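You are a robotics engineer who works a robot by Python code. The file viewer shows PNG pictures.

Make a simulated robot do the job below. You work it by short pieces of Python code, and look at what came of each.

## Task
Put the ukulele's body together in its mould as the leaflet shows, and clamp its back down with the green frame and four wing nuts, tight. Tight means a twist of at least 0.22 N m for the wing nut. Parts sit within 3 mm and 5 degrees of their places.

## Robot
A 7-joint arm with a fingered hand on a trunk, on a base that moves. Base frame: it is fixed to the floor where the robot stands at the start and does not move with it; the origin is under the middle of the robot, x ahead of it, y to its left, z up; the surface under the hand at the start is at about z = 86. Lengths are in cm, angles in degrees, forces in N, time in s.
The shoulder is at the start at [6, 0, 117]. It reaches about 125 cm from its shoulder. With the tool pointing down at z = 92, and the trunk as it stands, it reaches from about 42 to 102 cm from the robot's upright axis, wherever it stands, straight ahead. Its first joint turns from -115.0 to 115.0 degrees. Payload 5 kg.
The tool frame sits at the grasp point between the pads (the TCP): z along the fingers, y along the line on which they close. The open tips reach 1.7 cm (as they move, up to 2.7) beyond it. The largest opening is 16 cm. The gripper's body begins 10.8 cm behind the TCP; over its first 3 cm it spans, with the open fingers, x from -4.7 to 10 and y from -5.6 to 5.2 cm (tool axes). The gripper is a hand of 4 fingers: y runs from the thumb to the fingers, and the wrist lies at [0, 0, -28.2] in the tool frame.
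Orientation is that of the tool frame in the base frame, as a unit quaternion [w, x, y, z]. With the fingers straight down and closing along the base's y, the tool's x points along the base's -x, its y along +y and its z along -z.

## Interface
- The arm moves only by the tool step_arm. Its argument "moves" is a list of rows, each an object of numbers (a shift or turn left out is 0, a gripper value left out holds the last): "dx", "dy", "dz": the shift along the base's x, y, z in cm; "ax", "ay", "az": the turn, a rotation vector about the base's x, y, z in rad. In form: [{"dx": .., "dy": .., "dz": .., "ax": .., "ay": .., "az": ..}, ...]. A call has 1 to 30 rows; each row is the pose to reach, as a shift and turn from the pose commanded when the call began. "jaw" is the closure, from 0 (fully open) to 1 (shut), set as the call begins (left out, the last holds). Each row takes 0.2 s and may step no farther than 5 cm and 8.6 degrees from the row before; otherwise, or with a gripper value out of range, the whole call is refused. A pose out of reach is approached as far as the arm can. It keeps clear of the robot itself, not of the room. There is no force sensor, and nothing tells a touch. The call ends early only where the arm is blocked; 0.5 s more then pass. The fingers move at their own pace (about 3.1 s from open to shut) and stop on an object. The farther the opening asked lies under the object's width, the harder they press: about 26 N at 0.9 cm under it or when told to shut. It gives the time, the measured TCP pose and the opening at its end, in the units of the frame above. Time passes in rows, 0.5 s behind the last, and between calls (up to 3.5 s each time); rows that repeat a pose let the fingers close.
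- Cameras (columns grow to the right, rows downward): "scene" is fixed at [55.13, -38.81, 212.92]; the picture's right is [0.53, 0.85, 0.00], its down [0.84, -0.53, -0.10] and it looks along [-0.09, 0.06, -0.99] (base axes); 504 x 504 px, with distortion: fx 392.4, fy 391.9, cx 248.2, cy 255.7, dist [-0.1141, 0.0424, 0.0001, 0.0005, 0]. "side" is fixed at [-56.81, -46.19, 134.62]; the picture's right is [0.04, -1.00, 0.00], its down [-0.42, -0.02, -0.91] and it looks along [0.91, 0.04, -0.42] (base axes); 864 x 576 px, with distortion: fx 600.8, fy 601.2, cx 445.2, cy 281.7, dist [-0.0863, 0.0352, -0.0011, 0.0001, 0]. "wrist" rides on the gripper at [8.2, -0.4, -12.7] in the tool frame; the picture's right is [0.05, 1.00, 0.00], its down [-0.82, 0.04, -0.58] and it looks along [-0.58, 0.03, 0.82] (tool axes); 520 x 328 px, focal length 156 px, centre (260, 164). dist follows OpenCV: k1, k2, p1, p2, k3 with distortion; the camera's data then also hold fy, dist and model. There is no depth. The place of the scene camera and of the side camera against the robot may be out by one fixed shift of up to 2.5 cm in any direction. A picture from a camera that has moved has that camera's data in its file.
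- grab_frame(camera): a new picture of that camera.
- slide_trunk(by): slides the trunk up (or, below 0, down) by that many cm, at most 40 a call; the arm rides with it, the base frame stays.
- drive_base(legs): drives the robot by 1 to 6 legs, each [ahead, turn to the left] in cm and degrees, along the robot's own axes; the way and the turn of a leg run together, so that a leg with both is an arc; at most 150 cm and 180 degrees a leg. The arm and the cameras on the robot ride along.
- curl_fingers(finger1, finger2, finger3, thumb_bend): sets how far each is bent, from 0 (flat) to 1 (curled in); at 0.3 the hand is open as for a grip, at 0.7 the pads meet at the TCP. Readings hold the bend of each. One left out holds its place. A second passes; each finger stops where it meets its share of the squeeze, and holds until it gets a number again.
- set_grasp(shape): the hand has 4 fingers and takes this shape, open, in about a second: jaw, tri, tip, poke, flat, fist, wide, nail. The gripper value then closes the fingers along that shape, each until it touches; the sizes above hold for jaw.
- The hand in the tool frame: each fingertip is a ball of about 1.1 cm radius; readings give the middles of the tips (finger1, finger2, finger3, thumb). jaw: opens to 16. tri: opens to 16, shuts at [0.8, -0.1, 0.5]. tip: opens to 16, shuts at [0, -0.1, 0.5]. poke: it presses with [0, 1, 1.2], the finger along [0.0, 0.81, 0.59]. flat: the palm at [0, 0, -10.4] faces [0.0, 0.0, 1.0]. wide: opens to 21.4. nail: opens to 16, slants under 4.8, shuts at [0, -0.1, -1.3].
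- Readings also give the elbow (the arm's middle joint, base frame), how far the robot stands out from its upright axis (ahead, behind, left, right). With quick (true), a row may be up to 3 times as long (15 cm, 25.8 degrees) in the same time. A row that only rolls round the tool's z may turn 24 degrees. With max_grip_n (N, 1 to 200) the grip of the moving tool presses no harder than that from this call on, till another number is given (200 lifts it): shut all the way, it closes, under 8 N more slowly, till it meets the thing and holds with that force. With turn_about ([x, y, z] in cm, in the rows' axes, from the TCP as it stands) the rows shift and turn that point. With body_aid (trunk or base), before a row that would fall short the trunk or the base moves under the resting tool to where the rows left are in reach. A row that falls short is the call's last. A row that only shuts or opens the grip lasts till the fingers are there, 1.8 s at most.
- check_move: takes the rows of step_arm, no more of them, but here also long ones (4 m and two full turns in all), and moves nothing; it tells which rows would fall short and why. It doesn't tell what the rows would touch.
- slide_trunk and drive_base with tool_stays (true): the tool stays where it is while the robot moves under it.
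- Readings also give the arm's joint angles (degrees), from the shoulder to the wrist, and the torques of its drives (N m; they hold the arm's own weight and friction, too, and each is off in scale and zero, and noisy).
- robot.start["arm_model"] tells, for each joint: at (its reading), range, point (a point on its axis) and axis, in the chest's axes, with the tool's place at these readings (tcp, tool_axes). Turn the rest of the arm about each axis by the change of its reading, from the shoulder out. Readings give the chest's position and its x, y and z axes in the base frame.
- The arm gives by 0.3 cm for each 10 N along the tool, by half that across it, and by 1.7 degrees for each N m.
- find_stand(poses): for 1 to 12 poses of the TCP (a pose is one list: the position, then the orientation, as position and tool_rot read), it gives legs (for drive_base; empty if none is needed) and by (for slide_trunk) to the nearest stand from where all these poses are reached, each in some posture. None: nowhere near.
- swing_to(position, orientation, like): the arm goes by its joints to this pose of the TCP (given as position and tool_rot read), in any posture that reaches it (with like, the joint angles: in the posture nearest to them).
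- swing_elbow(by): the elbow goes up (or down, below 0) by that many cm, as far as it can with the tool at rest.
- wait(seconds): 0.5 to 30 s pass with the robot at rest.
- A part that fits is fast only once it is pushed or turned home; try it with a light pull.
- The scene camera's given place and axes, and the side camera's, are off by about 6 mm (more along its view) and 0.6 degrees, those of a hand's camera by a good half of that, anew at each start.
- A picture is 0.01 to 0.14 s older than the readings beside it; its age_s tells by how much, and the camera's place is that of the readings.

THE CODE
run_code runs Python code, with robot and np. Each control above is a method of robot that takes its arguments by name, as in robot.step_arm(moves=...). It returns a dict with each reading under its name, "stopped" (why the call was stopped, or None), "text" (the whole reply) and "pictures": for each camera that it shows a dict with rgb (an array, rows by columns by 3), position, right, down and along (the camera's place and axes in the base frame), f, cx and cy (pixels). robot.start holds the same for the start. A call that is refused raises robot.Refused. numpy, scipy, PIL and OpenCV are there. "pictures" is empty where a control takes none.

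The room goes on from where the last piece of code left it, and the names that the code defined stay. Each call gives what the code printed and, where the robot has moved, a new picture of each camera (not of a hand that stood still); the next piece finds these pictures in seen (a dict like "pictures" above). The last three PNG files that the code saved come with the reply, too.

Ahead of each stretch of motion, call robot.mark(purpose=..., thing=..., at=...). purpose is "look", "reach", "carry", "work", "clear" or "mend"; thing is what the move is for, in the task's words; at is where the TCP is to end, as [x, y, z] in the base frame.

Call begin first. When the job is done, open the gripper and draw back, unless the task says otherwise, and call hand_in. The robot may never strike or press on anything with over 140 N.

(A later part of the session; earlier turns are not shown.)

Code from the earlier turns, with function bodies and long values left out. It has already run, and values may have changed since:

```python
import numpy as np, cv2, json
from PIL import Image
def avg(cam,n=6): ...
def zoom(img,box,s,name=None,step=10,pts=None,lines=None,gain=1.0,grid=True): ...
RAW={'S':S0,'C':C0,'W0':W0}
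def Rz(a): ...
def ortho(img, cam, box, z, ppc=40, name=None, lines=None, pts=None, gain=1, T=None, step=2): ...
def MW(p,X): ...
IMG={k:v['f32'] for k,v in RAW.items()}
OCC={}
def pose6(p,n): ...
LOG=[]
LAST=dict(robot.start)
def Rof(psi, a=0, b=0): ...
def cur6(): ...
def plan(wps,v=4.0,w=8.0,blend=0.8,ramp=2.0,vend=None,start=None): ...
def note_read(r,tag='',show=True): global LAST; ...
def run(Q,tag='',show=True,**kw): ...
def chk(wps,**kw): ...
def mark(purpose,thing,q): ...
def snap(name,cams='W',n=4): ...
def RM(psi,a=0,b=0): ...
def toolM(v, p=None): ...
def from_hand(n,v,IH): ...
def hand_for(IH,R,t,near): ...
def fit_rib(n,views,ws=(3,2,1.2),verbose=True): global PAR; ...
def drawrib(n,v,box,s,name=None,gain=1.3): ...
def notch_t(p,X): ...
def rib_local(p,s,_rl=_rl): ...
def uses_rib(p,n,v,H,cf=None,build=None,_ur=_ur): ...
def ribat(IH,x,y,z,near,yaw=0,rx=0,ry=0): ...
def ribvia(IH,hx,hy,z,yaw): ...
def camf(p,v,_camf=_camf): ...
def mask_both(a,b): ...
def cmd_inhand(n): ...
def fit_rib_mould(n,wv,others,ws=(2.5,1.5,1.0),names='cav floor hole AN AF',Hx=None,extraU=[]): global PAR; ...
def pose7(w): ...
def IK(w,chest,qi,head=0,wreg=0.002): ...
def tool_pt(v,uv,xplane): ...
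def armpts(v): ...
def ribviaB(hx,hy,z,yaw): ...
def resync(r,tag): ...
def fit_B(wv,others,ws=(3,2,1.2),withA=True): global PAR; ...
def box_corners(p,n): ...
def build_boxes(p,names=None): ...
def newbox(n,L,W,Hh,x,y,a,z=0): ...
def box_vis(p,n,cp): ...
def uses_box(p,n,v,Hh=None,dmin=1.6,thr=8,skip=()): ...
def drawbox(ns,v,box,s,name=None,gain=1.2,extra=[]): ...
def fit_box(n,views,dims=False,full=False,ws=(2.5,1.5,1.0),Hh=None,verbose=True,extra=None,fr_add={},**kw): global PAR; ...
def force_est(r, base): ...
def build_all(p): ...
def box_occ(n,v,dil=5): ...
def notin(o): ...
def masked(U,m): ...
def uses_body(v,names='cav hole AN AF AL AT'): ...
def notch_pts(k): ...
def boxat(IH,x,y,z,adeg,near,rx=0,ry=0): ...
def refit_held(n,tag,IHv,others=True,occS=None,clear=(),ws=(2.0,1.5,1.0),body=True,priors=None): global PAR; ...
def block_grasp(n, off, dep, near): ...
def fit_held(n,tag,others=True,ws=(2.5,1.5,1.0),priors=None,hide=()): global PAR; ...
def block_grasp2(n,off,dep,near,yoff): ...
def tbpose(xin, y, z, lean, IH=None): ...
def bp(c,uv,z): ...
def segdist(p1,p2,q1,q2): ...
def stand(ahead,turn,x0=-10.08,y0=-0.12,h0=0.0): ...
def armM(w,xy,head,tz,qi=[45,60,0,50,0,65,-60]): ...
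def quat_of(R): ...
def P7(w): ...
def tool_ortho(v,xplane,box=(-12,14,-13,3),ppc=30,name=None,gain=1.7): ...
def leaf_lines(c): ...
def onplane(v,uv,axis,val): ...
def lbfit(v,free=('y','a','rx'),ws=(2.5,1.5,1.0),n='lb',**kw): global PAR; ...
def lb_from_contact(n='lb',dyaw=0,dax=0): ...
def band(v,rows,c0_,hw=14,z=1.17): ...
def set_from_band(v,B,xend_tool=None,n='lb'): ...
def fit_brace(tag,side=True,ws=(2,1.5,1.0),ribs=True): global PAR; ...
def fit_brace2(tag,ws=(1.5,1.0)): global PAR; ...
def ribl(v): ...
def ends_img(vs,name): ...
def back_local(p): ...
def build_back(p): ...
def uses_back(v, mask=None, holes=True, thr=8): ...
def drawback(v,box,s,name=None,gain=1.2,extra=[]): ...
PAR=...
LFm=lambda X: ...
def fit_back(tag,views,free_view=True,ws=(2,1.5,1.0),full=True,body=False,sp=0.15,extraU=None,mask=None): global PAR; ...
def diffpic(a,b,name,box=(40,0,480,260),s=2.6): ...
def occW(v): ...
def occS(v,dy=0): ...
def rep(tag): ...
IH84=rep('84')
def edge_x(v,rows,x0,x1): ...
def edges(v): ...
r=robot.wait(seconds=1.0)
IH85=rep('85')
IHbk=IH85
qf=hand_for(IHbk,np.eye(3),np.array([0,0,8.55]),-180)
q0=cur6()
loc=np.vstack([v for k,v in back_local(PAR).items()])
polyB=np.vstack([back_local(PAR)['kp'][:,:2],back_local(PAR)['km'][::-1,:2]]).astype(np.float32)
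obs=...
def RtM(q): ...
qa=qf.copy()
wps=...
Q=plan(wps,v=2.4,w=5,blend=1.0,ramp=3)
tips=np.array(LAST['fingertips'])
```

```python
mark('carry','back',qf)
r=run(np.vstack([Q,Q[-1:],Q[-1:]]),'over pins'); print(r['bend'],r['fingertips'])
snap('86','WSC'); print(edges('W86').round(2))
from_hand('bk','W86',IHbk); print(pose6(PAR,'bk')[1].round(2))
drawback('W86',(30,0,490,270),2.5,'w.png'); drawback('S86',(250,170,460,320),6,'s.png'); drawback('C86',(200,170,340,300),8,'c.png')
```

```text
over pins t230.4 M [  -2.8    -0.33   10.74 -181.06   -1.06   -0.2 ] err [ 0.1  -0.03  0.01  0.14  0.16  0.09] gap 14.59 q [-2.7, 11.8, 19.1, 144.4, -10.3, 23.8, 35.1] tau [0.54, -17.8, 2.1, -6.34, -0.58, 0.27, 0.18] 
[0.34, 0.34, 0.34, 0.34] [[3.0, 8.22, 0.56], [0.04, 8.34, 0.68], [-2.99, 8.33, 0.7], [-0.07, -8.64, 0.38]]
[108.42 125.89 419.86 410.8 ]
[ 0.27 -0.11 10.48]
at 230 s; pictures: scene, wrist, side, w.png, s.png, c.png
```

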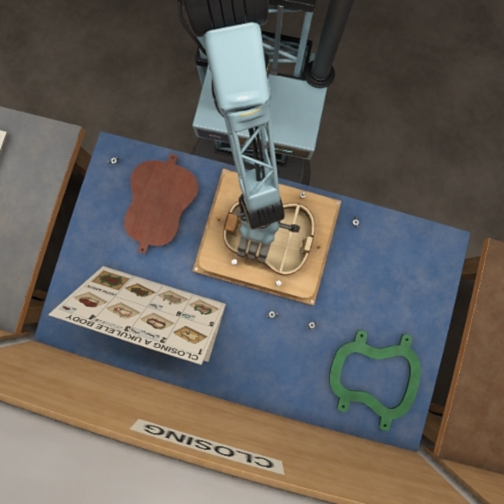

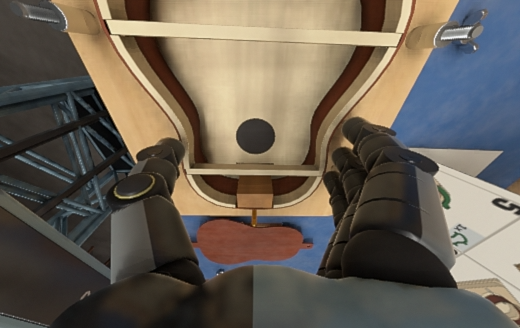

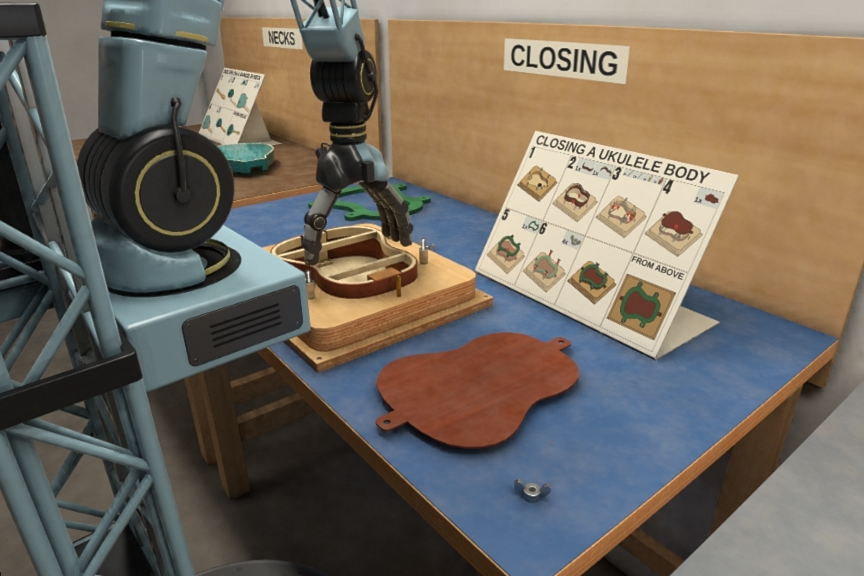

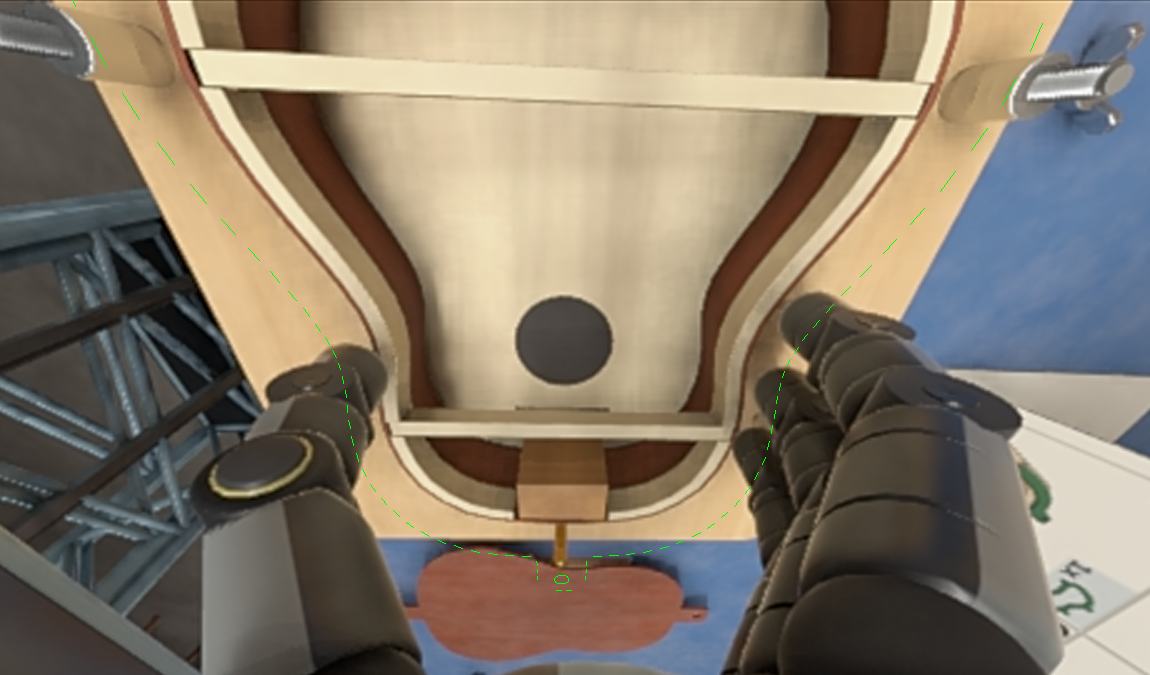

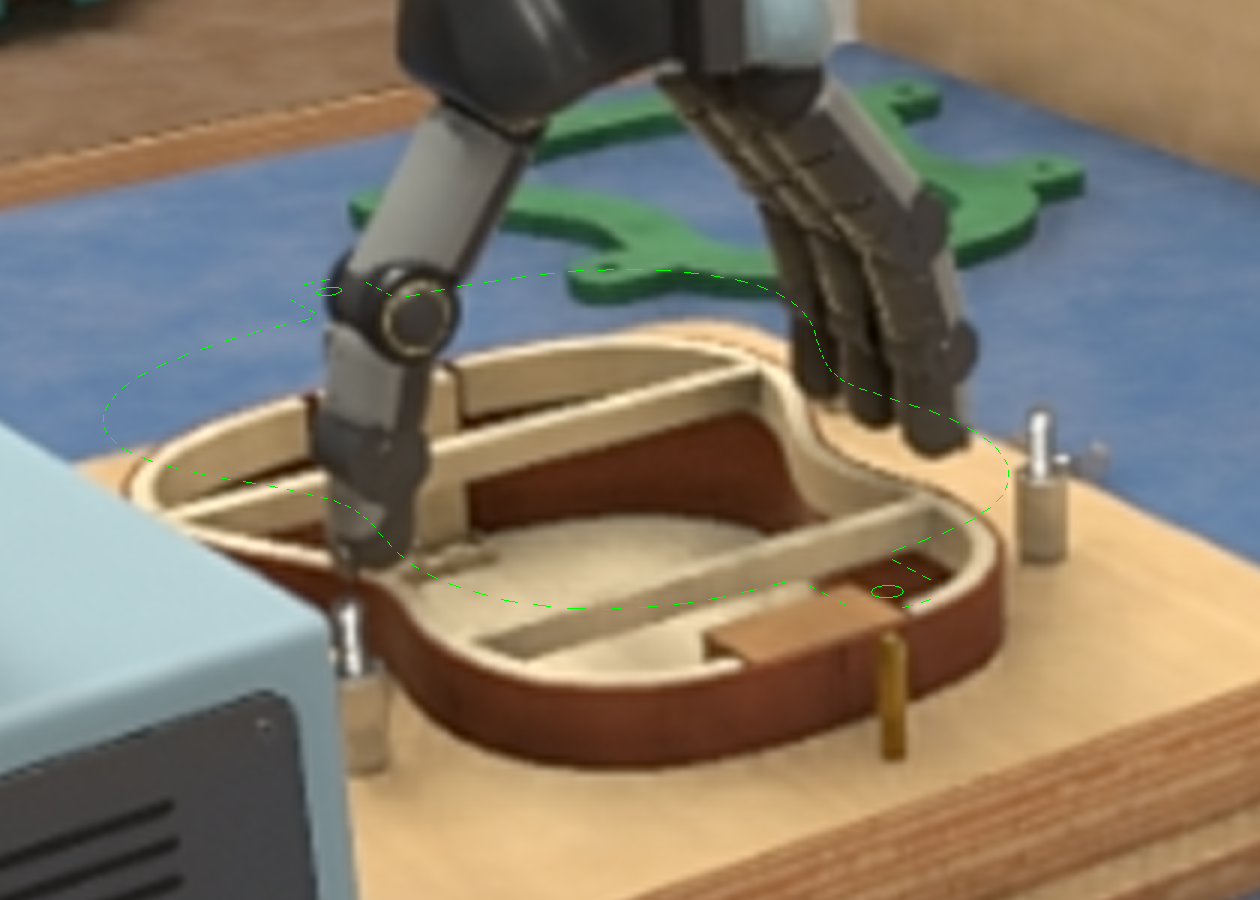

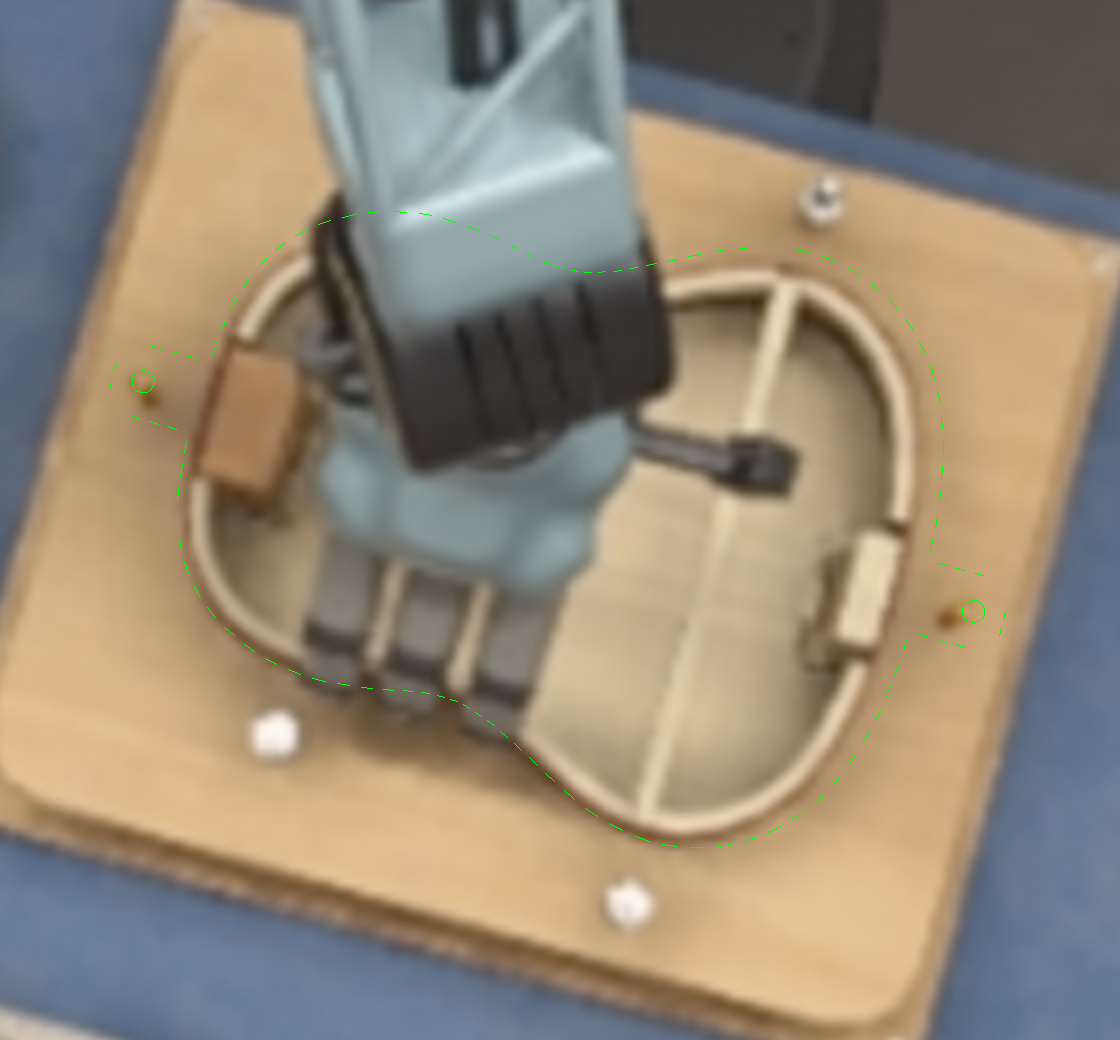

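```python
PAR.update(bkx=-35.8,bky=1.0,bkz=1.47,bka=np.radians(89.5),bkrx=0.,bkry=0.)
OCC.pop('S86',None); OCC.pop('C86',None)
m=fit_back('86','SC',free_view=False,ws=(5,4,3,2,1.5,1)); print(np.degrees(PAR['bka']))
drawback('S86',(360,300,600,460),5,'s.png')
tool_ortho('S86',0,(-12,12,-9,3),50,'w.png',gain=1.8)
tool_ortho('W86',0,(-12,12,-9,3),50,'c.png',gain=1.8)
```

```text
{'bkx': (-37.381, 0.007), 'bky': (0.794, 0.008), 'bka': (1.554, 0.001), 'bkz': (1.519, 0.007), 'bkrx': (0.003, 0.001), 'bkry': (-0.0, 0.0)}
89.03582118567635
at 230 s; pictures: s.png, w.png, c.png
```

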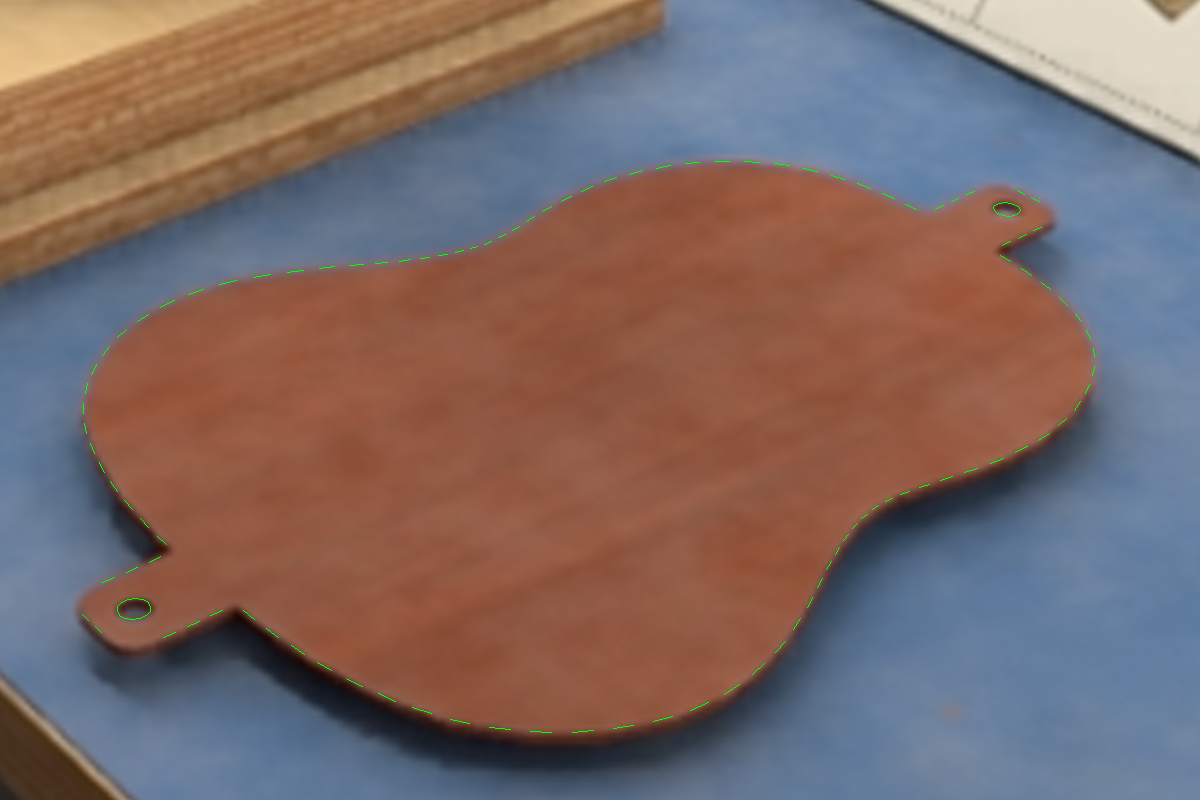

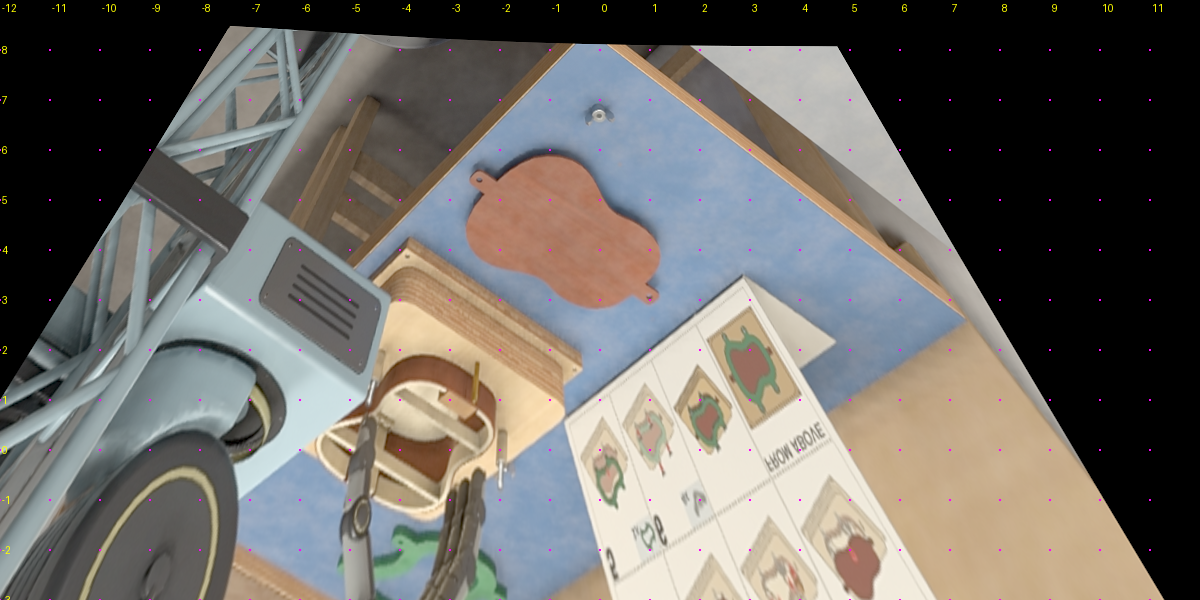

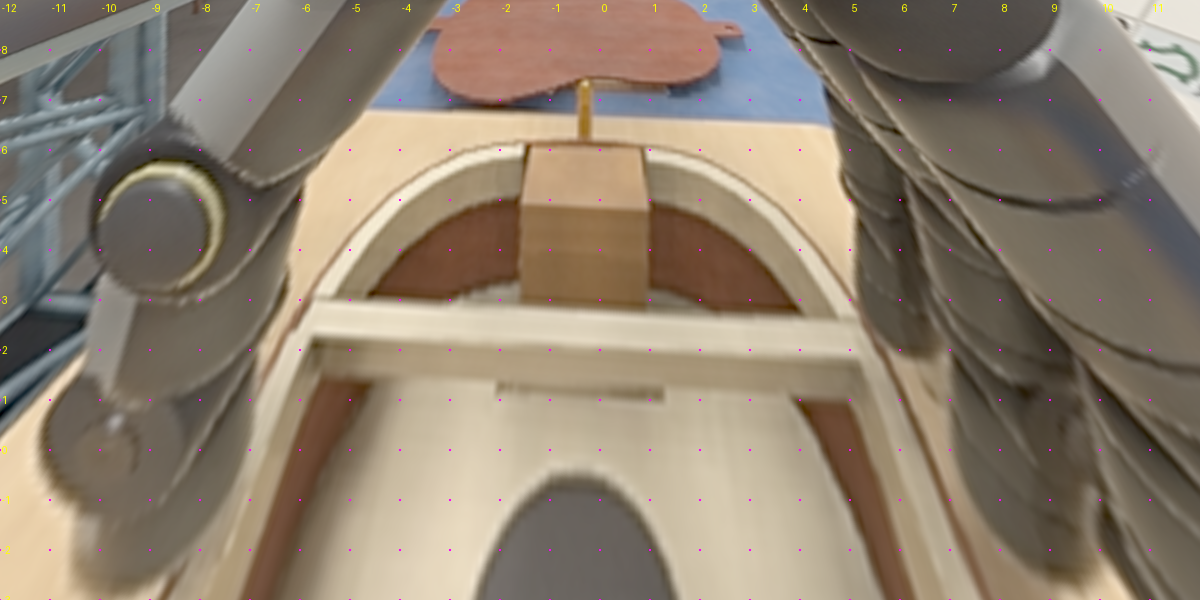

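```python
def tool_ortho2(v,wv,xplane,box,ppc,name,gain=1.8):
    c=camf(PAR,v); Rt,tt=toolM(wv)
    T=lambda X: MW(PAR,np.stack([np.full_like(X[...,0],xplane),X[...,0],-X[...,1]],-1)@Rt.T+tt)
    return ortho(IMG[v],c,(box[0],box[1],-box[3],-box[2]),0,ppc,name,T=T,step=1,gain=gain)
IMG['S86']=avg('side',12)['f32']
tool_ortho2('S86','W86',0,(-13,13,-12,3),46,'s.png')
IMG['W86']=avg('wrist',12)['f32']
zoom(IMG['W86'],(185,205,325,275),9,'w.png',gain=1.5)
im=Image.fromarray(np.clip(IMG['S86'],0,255).astype(np.uint8)); zoom(IMG['S86'],(470,120,745,365),4.4,'c.png',grid=False)
```

```text
at 230 s; pictures: s.png, w.png, c.png
```

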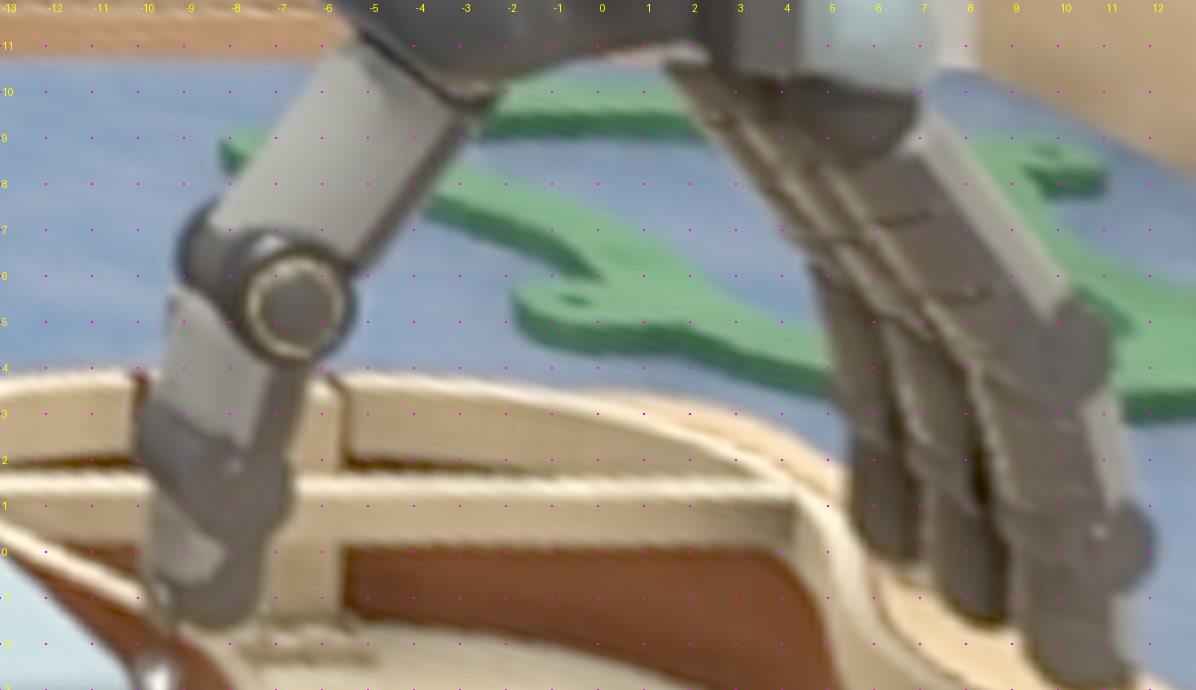

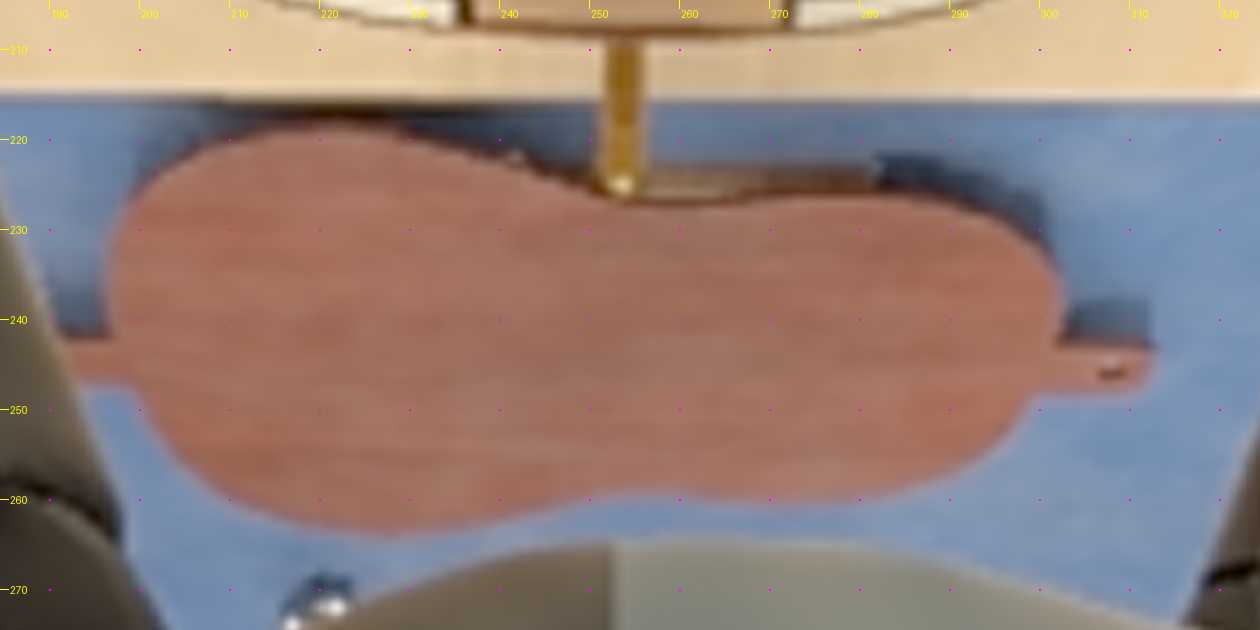

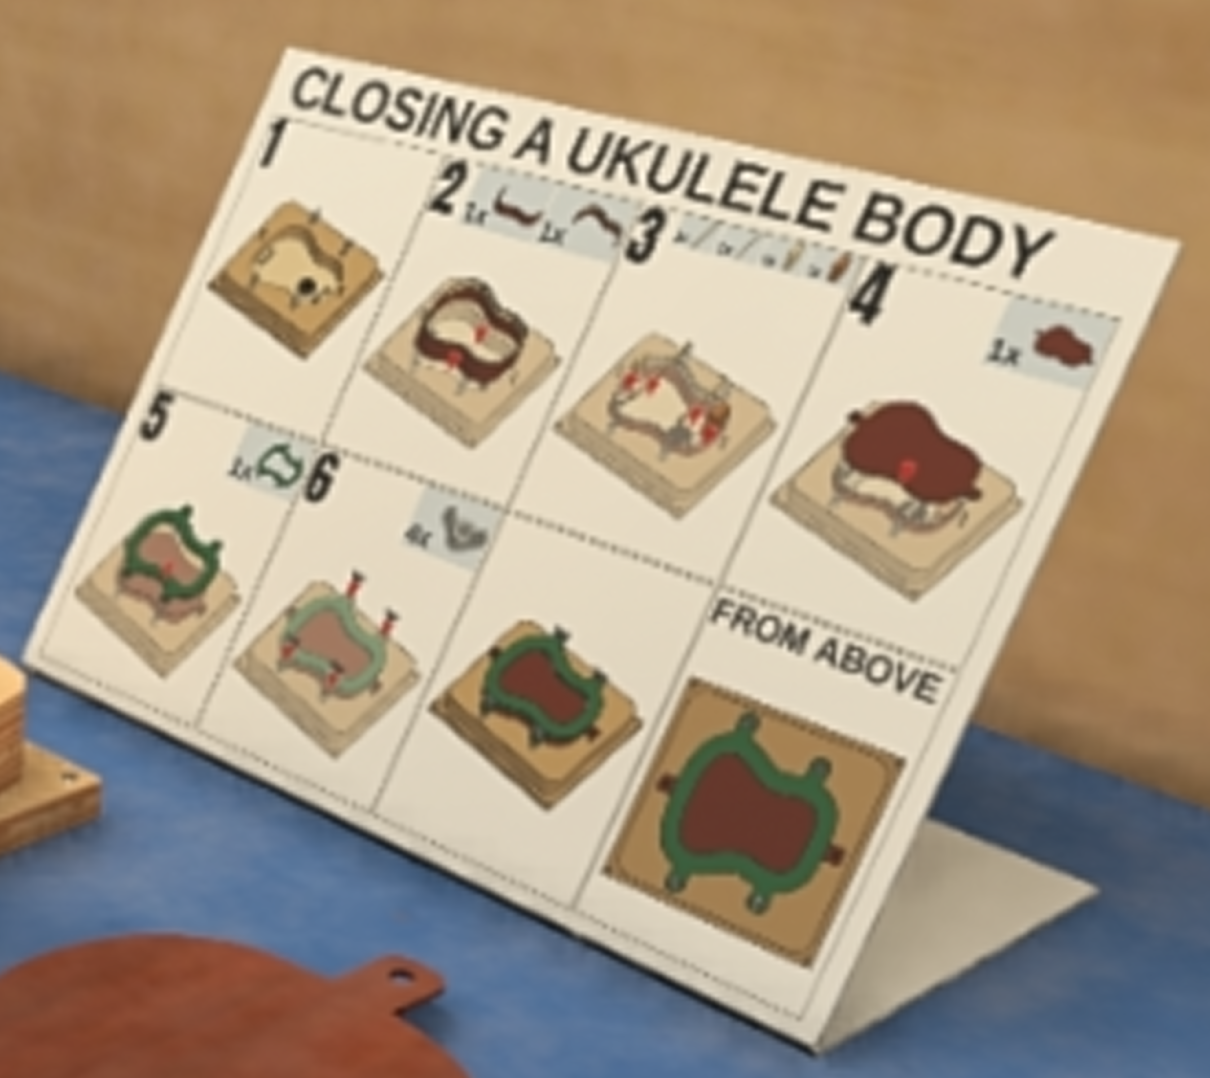

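```python
def tagof(k):
    rd=RAW[k].get('read')
    if not rd: return None
    for L in LOG:
        if L['position']==rd['position'] and L['fingertips']==rd['fingertips']: return L
for k in RAW:
    if k[0]=='W':
        L=tagof(k)
        if L: print(k,L['tag'],L['t'],L['shape'],L['finger_gap'],L['cmd'].round(1),L['fingertips'][1],L['fingertips'][3])
for uv in [(241,222.6),(282,222.6)]: print(onplane('W86',uv,2,0.0).round(2))
```

```text
0.57] [-0.05, -1.46, 0.37]
W13 back10 49.3 jaw 0.15 [  -1.8    8.4   18.1 -176.1   -7.    -0.4] [0.01, 1.27, 0.57] [-0.05, -1.46, 0.37]
W14 lowerB 51.2 jaw 0.24 [  -1.7    8.3   12.2 -175.5   -6.9   -1.4] [-0.02, 1.1, 0.63] [-0.05, -1.46, 0.37]
W15 alignB 52.5 jaw 0.24 [  -1.7    7.8   11.9 -175.7   -5.7   -0.9] [-0.02, 1.1, 0.63] [-0.05, -1.46, 0.37]
W16 enterB 54.0 jaw 0.18 [  -1.7    7.8   10.7 -175.8   -5.8   -0.9] [-0.02, 1.1, 0.63] [-0.05, -1.46, 0.37]
W17 seatB 55.9 jaw 0.34 [  -1.7    7.9    7.7 -175.8   -5.8   -0.9] [-0.01, 1.08, 0.46] [-0.02, -1.57, 0.46]
W18 openB 58.1 jaw 3.89 [  -1.7    7.7   13.2 -175.8   -5.8   -0.9] [-0.05, 2.96, 0.61] [0.05, -3.18, 0.49]
W19 pressTail 62.1 jaw 0.0 [  12.5    4.2   11.2 -170.     0.     0. ] [0.05, 0.95, 0.71] [0.0, -0.98, 0.28]
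W20 nailpre 71.3 nail 2.01 [  42.   -16.5    4.  -185.6    0.     0. ] [-0.03, 1.99, -1.12] [0.02, -2.21, -1.38]
W21 turn 74.1 nail 2.01 [ 42.  -16.5   4.   -5.6   0.    0. ] [-0.03, 1.99, -1.12] [0.02, -2.21, -1.38]
W22 down2 76.8 nail 2.01 [ 42.  -16.4  -0.   -5.7   0.    0. ] [-0.03, 1.99, -1.12] [0.02, -2.21, -1.38]
W23 down4 78.2 nail 2.09 [ 41.9 -16.4  -0.5  -5.7   0.    0. ] [-0.03, 1.99, -1.12] [0.02, -2.21, -1.38]
W24 lift 81.3 nail 0.44 [ 41.9 -16.4   2.   -5.7   0.    0. ] [-0.04, 1.13, -1.23] [0.02, -1.65, -1.41]
W25 carry 85.4 nail 0.44 [ -6.7   0.    8.8 -90.    0.    0. ] [-0.04, 1.13, -1.23] [0.02, -1.65, -1.41]
W26 align 86.7 nail 0.44 [ -6.8   0.3   8.2 -90.1   0.    0. ] [-0.04, 1.13, -1.23] [0.02, -1.65, -1.41]
W27 align2 88.0 nail 0.45 [ -6.7   0.2   8.  -90.2   0.    0. ] [-0.04, 1.13, -1.23] [0.02, -1.65, -1.41]
W28 find 90.1 nail 0.45 [ -6.7   0.2   7.4 -90.2   0.    0. ] [-0.04, 1.13, -1.23] [0.02, -1.65, -1.41]
W29 find2 91.4 nail 0.45 [ -6.7   0.2   7.1 -90.4   0.    0. ] [-0.04, 1.13, -1.23] [0.02, -1.65, -1.41]
W31 up 96.3 nail 2.32 [ -6.7   0.2  13.6 -90.3   0.    0. ] [-0.04, 2.16, -1.26] [-0.05, -2.41, -1.38]
W32 overNeck 101.6 fingers 12.96 [ -60.    -8.    10.1 -208.7    0.     0. ] [-0.03, 3.82, 0.17] [-0.02, -3.9, 0.01]
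W33 wait 109.8 fingers 7.82 [ -60.2   -7.8    6.2 -209.     0.     0. ] [0.01, 3.97, 0.99] [-0.01, -2.89, 0.74]
W34 lift 111.4 fingers 7.81 [ -60.2   -7.8    8.2 -209.     0.     0. ] [0.01, 3.97, 0.99] [-0.01, -2.89, 0.74]
W35 carryNeck 115.4 fingers 7.81 [ -11.1    0.8   15.  -177.8   -2.2    0.7] [0.01, 3.97, 0.99] [-0.01, -2.89, 0.74]
W36 lowerNeck 117.8 fingers 7.8 [ -11.3    0.9    9.  -179.1   -1.7    0.9] [0.01, 3.97, 0.99] [-0.01, -2.89, 0.74]
W37 alignNeck 119.1 fingers 7.81 [ -11.3    1.     8.8 -179.2   -1.6    1.7] [0.01, 3.97, 0.99] [-0.01, -2.89, 0.74]
W38 seatNeck 120.8 fingers 7.8 [ -11.3    1.     8.  -179.2   -1.6    2.7] [0.01, 3.97, 0.99] [-0.01, -2.89, 0.74]
W39 open 122.1 fingers 8.63 [ -11.3    1.     8.  -179.2   -1.6    2.7] [-0.03, 4.47, 1.0] [0.07, -4.01, 0.56]
W40 thumb 123.0 fingers 7.51 [ -11.3    1.     8.  -179.2   -1.6    2.7] [-0.03, 4.47, 1.0] [-0.04, -2.69, 0.43]
W41 up 126.4 fingers 7.56 [ -11.3    0.9   13.5 -179.2   -1.6    2.7] [-0.03, 4.75, 0.69] [-0.03, -3.12, 0.31]
W42 overTail 129.5 fingers 7.52 [ -50.5  -12.9    9.4 -196.2    0.     0. ] [-0.07, 4.63, 0.62] [-0.03, -3.12, 0.31]
W43 downTail 131.2 fingers 7.52 [ -50.7  -12.6    6.2 -195.6    0.     0. ] [-0.07, 4.63, 0.62] [-0.03, -3.12, 0.31]
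W44 lift 134.8 fingers 5.91 [ -50.7  -12.6    8.2 -195.6    0.     0. ] [-0.01, 4.76, 1.02] [0.06, -1.27, 0.34]
W45 tb hover 141.8 fingers 5.89 [10.4 -1.9 10.6  0.5  7.4 -8.5] [-0.01, 4.76, 1.02] [0.06, -1.27, 0.34]
W46 tb in 143.5 fingers 5.79 [10.9 -1.6  7.8  0.8  7.4 -8.4] [-0.01, 4.76, 1.02] [0.06, -1.13, 0.32]
W47 tb release 144.8 fingers 6.25 [10.9 -1.6  7.8  0.8  7.4 -8.4] [0.05, 5.7, 0.62] [-0.02, -1.72, 0.43]
W48 up from tail 146.8 fingers 6.25 [ 6.  3. 19. 15.  0.  0.] [-0.04, 5.68, 0.54] [-0.02, -1.72, 0.43]
W49 drive A 149.3 fingers 6.25 [-31.8 -15.9  19.1 -30.2   0.1  -0.2] [-0.04, 5.68, 0.54] [-0.02, -1.72, 0.43]
W50 entry 153.9 jaw 13.92 [-61.  -42.5   5.5 -32.    0.    0. ] [0.04, 8.0, 0.69] [0.03, -8.24, 0.43]
W51 behind leaflet 158.7 jaw 10.79 [ -49.   -44.2    3.9 -178.     0.     0. ] [-0.02, 6.34, 0.69] [0.04, -6.74, 0.4]
W52 by brace 160.4 jaw 10.79 [ -42.9  -44.5    2.5 -178.     1.2   -0. ] [-0.02, 6.34, 0.69] [0.04, -6.74, 0.4]
W53 sweep1 161.3 jaw 9.99 [ -43.3  -44.5    2.5 -178.     1.2   -0. ] [0.11, 6.0, 0.56] [-0.07, -6.1, 0.39]
W54 back off 163.7 jaw 10.76 [ -43.4  -44.5    2.9 -180.5    1.2   -0. ] [0.02, 6.45, 0.61] [0.0, -6.73, 0.45]
W55 hook 164.8 jaw 8.94 [ -43.7  -44.5    2.8 -180.5    1.2   -0. ] [0.02, 5.36, 0.61] [0.02, -5.95, 0.45]
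W56 draw 166.0 jaw 6.41 [ -44.9  -44.5    2.8 -182.     1.2   -0. ] [0.01, 4.32, 0.66] [0.0, -4.45, 0.39]
W57 draw2 167.3 jaw 3.43 [ -44.7  -44.5    2.9 -185.5    1.2   -0. ] [0.02, 2.8, 0.58] [0.02, -2.78, 0.39]
W58 straddle 169.6 jaw 2.04 [ -44.6  -45.6    2.2 -192.     0.4    0. ] [-0.02, 2.08, 0.65] [0.01, -2.35, 0.4]
W59 pinch end 171.8 jaw 0.01 [ -44.7  -46.     2.3 -190.8    0.4    0. ] [-0.03, 0.95, 0.62] [-0.02, -1.01, 0.27]
W60 drag1 173.4 jaw 0.01 [ -48.7  -45.4    2.1 -190.8    0.4    0. ] [-0.03, 0.95, 0.62] [-0.02, -1.01, 0.27]
W61 drag2 175.5 jaw 0.01 [ -58.2  -42.3    2.2 -201.     0.3    0. ] [-0.03, 0.95, 0.62] [-0.02, -1.01, 0.27]
W62 drag3 177.2 jaw 0.01 [ -62.7  -36.3    2.2 -226.2    0.2   -0. ] [-0.03, 0.95, 0.62] [-0.02, -1.01, 0.27]
W63 drag4 178.8 jaw 0.01 [ -63.   -29.5    2.2 -243.     0.     0. ] [-0.03, 0.95, 0.62] [-0.02, -1.01, 0.27]
W64 over middle 184.6 nail 2.31 [ -56.5  -36.2    2.  -226.3    0.     0. ] [-0.03, 2.05, -1.22] [0.02, -2.51, -1.4]
W65 nails down 185.7 nail 2.26 [ -56.5  -36.2    0.2 -226.6    0.     0. ] [0.05, 2.18, -1.22] [0.04, -2.49, -1.43]
W66 shut 188.5 nail 0.37 [ -56.5  -36.2    0.  -226.6    0.     0. ] [0.02, 1.12, -1.18] [0.04, -1.62, -1.35]
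W67 lift 189.7 nail 0.37 [ -57.   -36.5    2.7 -226.6    0.     0. ] [0.02, 1.12, -1.18] [0.04, -1.62, -1.35]
W68 settle 196.3 nail 0.34 [  6.7   0.2   9.5 -90.    0.2   2.4] [-0.03, 1.0, -1.21] [0.04, -1.62, -1.35]
W69 over notch 197.6 nail 0.36 [  6.4   0.2   8.2 -89.9  -0.1   2.7] [-0.03, 1.0, -1.21] [0.04, -1.62, -1.35]
W70 find 198.8 nail 0.35 [  6.6   0.2   7.9 -89.9  -0.1   2.7] [-0.03, 1.0, -1.21] [0.04, -1.62, -1.35]
W71 find2 200.1 nail 0.35 [  6.5   0.    7.6 -89.   -1.3   2.3] [-0.1, 1.03, -1.17] [0.04, -1.62, -1.35]
W72 home 201.2 nail 0.41 [  6.6   0.1   6.9 -89.   -1.    0. ] [-0.1, 1.03, -1.17] [0.01, -1.6, -1.55]
W73 up 203.9 nail 1.34 [  5.   -0.5  14.  -89.    0.    0. ] [-0.06, 1.72, -1.22] [0.01, -1.88, -1.42]
W74 over back 208.7 wide 19.4 [-34.3  -2.    3.6 -90.    0.    0. ] [-0.06, 10.74, -0.38] [-0.02, -10.9, -0.67]
W75 grip back 211.8 wide 16.46 [-34.4  -2.    1.6 -90.3  -0.   -0.2] [-0.02, 9.0, 0.57] [0.01, -9.84, 0.08]
W76 lift back 213.3 wide 14.78 [-34.4  -2.    3.4 -90.3   0.   -0.2] [0.01, 7.7, 0.84] [0.02, -7.53, 0.87]
W77 reopen 215.3 wide 19.48 [-36.1  -1.5   3.1 -90.2   0.   -1.4] [0.04, 10.9, -0.62] [0.01, -11.06, -0.81]
W78 deep 218.2 wide 17.58 [-36.4  -1.7   1.1 -90.9  -0.5  -1.7] [0.0, 10.04, 0.07] [-0.09, -10.19, -0.08]
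W79 grip2 219.6 wide 16.9 [-36.4  -1.7   1.3 -90.9  -0.5  -1.7] [0.0, 9.21, 0.5] [-0.03, -9.9, 0.02]
W80 lift2 220.7 wide 17.02 [-36.4  -1.7   2.1 -90.9  -0.5  -1.7] [0.0, 9.21, 0.5] [0.01, -9.93, 0.11]
W81 reseat 221.7 wide 17.11 [-36.4  -1.7   1.3 -90.9  -0.5  -1.7] [0.0, 9.21, 0.5] [0.01, -9.93, 0.11]
W82 squeeze 222.5 wide 16.78 [-36.4  -1.7   1.3 -90.9  -0.5  -1.7] [0.03, 9.27, 0.68] [-0.02, -9.71, 0.13]
W83 lift3 223.4 wide 16.57 [-36.4  -1.7   2.5 -90.9  -0.5  -1.7] [0.02, 9.04, 0.62] [0.04, -9.7, 0.22]
W84 hold 223.9 wide 16.51 [-36.4  -1.7   2.5 -90.9  -0.5  -1.7] [0.02, 9.04, 0.62] [0.04, -9.7, 0.22]
W85 hold 224.9 wide 16.51 [-36.4  -1.7   2.5 -90.9  -0.5  -1.7] [0.02, 9.04, 0.62] [0.04, -9.7, 0.22]
W86 over pins 230.4 wide 14.59 [  -2.9   -0.3   10.7 -181.2   -1.2   -0.3] [0.04, 8.34, 0.68] [-0.07, -8.64, 0.38]
[-29.12   3.12   0.  ]
[-29.01  -7.12   0.  ]
at 230 s; pictures: none, as the robot has not moved
```

```python
def pair(a,b,box,s,name):
    A=zoom(IMG[a],box,s,gain=1.6,step=10); B=zoom(IMG[b],box,s,gain=1.6,step=10)
    im=Image.new('RGB',(A.width*2+6,A.height)); im.paste(A,(0,0)); im.paste(B,(A.width+6,0)); im.save(name)
pair('W34','W35',(195,110,335,260),4.6,'w.png')
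pair('W44','W45',(200,110,340,260),4.6,'s.png')
pair('W13','W15',(120,20,400,260),2.4,'c.png')
for k in RAW:
    if k[0]=='W' and k[1:].isdigit() and int(k[1:])<14:
        L=tagof(k)
        if L: print(k,L['tag'],L['t'],L['shape'],L['finger_gap'],L['cmd'].round(1),L['fingertips'][1],L['fingertips'][3])
```

```text
W1 hoverA 2.5 jaw 4.52 [38.4 -0.4 11.  -6.8  0.   0. ] [-0.08, 2.99, 0.59] [0.04, -3.63, 0.43]
W2 closeA 6.8 jaw 1.32 [38.3 -0.4  6.2 -6.9  0.   0. ] [-0.01, 0.79, 0.61] [0.04, -1.86, 0.34]
W3 carryA 12.7 jaw 0.0 [  -1.7   -7.9   14.  -186.8    0.     0. ] [0.06, 1.0, 0.65] [-0.02, -0.79, 0.31]
W4 hoverA2 15.7 jaw 4.39 [  36.8  -10.3   10.2 -181.8   -9.6   -1.1] [0.01, 3.24, 0.57] [0.01, -3.48, 0.34]
W5 closeA2 19.6 jaw 0.26 [  36.8  -10.4    6.3 -181.6   -9.2   -1. ] [-0.01, 1.24, 0.74] [0.0, -1.49, 0.39]
W6 liftA2 21.1 jaw 0.25 [  36.8  -10.4    8.8 -181.6   -9.2   -1. ] [-0.01, 1.24, 0.74] [0.0, -1.49, 0.39]
W7 wait 23.1 jaw 0.2 [  36.8  -10.4    8.8 -181.6   -9.2   -1. ] [-0.01, 1.24, 0.74] [0.0, -1.49, 0.39]
W8 carryA2 28.8 jaw 0.1 [-1.5 -7.5 13.6 -5.4  8.4 -1.7] [-0.01, 1.24, 0.74] [0.0, -1.49, 0.39]
W9 lowerA 30.4 jaw 0.1 [-1.6 -7.3 10.8 -6.   6.2 -2.1] [-0.01, 1.24, 0.74] [0.0, -1.49, 0.39]
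W10 seatA 32.3 jaw 0.11 [-1.7 -7.6  7.6 -6.3  6.  -2.5] [-0.01, 1.24, 0.74] [-0.05, -1.43, 0.41]
W11 hoverB 36.8 jaw 3.87 [ 14.3 -39.1  10.1   8.    5.9   0.8] [0.0, 2.92, 0.62] [0.0, -3.19, 0.4]
W12 liftB 42.2 jaw 0.15 [ 14.2 -39.2   8.5   7.7   5.9   0.8] [0.01, 1.27, 0.57] [-0.05, -1.46, 0.37]
W13 back10 49.3 jaw 0.15 [  -1.8    8.4   18.1 -176.1   -7.    -0.4] [0.01, 1.27, 0.57] [-0.05, -1.46, 0.37]
at 230 s; pictures: w.png, s.png, c.png
```

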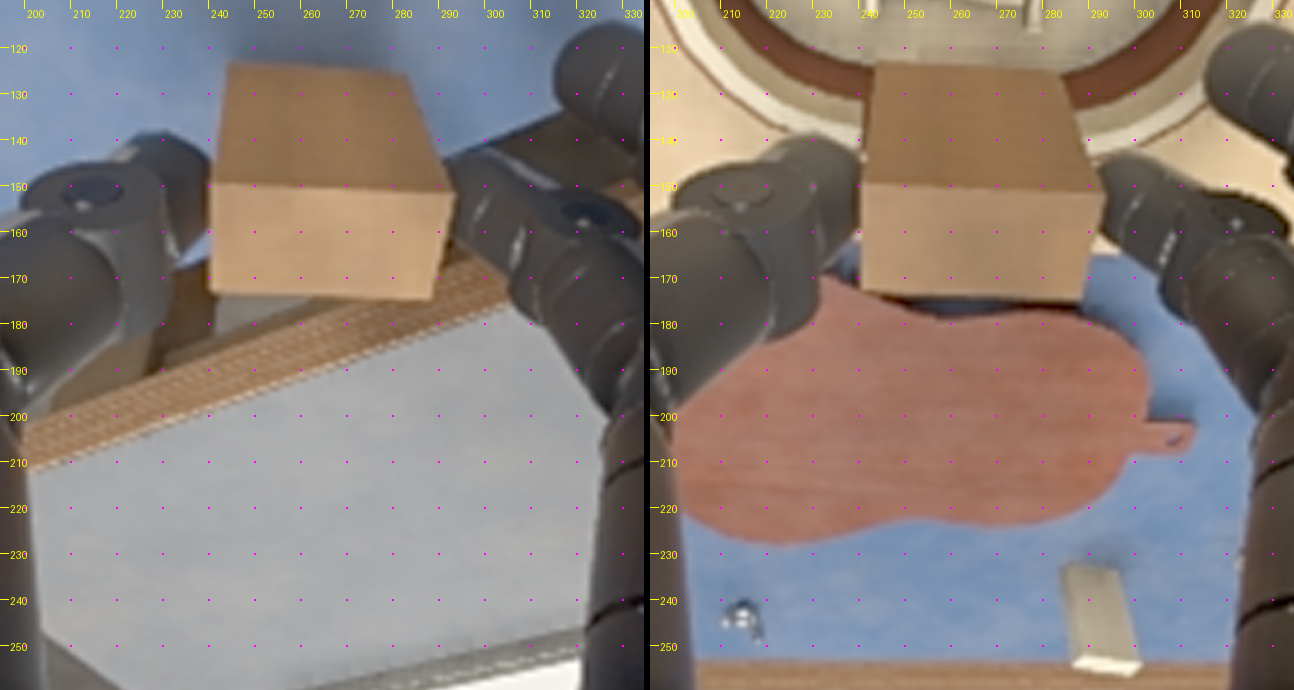

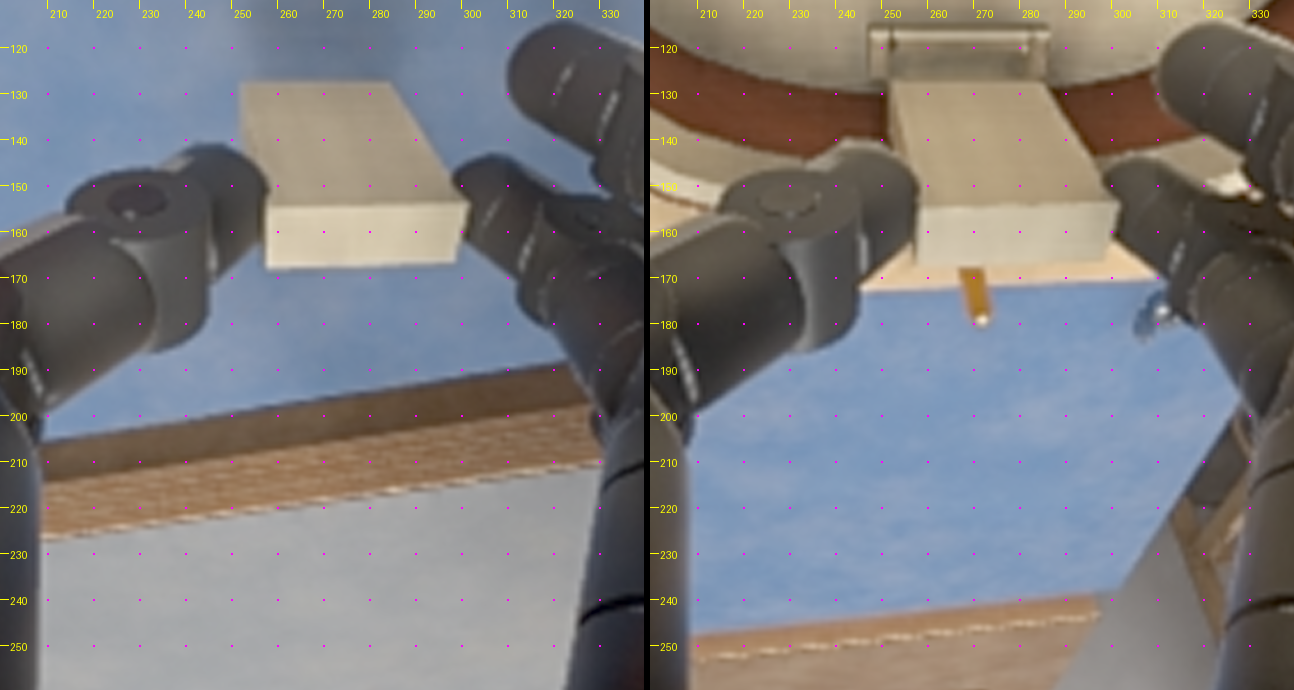

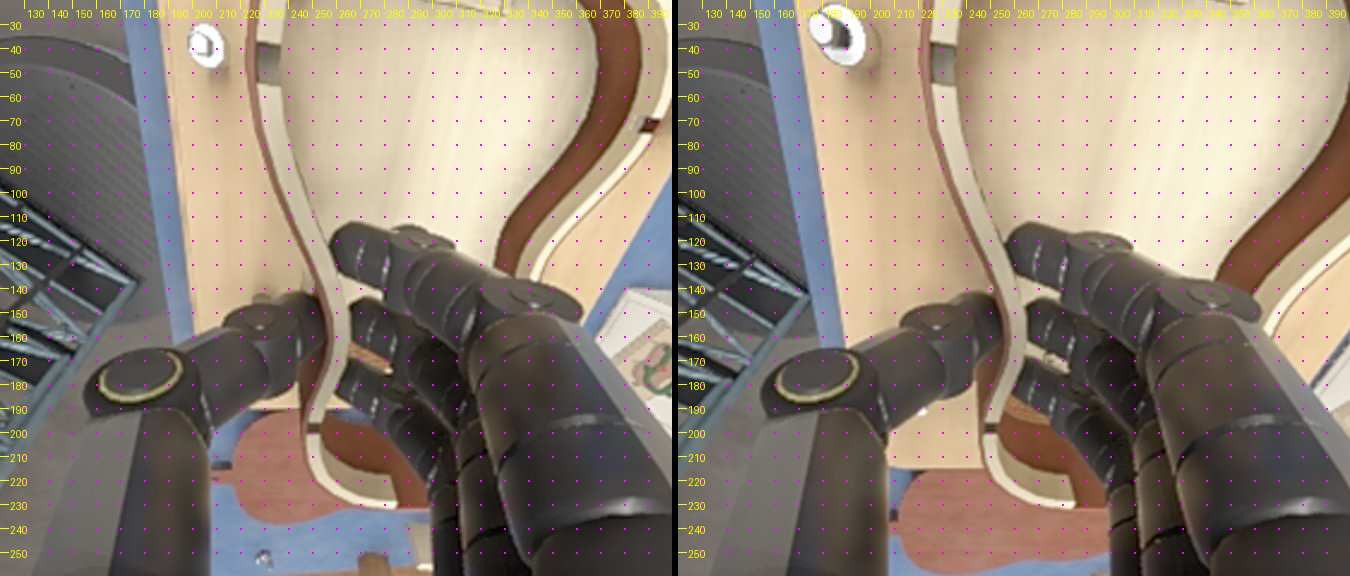

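```python
print([k for k in RAW if k[0]=='S'])
pair('W64','W73',(215,125,315,205),6.5,'w.png')
pair('W68','W31',(215,125,315,205),6.5,'c.png')
tool_ortho('W64',0,(-7,7,-5,2),85,'s.png',gain=2.0)
```

```text
['S', 'S1', 'S3', 'S6', 'S8', 'S9', 'S10', 'S11', 'S12', 'S13', 'S14', 'S15', 'S16', 'S17', 'S18', 'S19', 'S20', 'S22', 'S24', 'S25', 'S26', 'S27', 'S28', 'S29', 'S30', 'S31', 'S34', 'S35', 'S36', 'S37', 'S38', 'S39', 'S40', 'S41', 'S44', 'S45', 'S46', 'S47', 'S48', 'S49', 'S50', 'S51', 'S63', 'S64', 'S65', 'S67', 'S68', 'S69', 'S70', 'S71', 'S72', 'S73', 'S74', 'S75', 'S76', 'S77', 'S78', 'S79', 'S80', 'S82', 'S83', 'S84', 'S85', 'S86']
at 230 s; pictures: w.png, c.png, s.png
```

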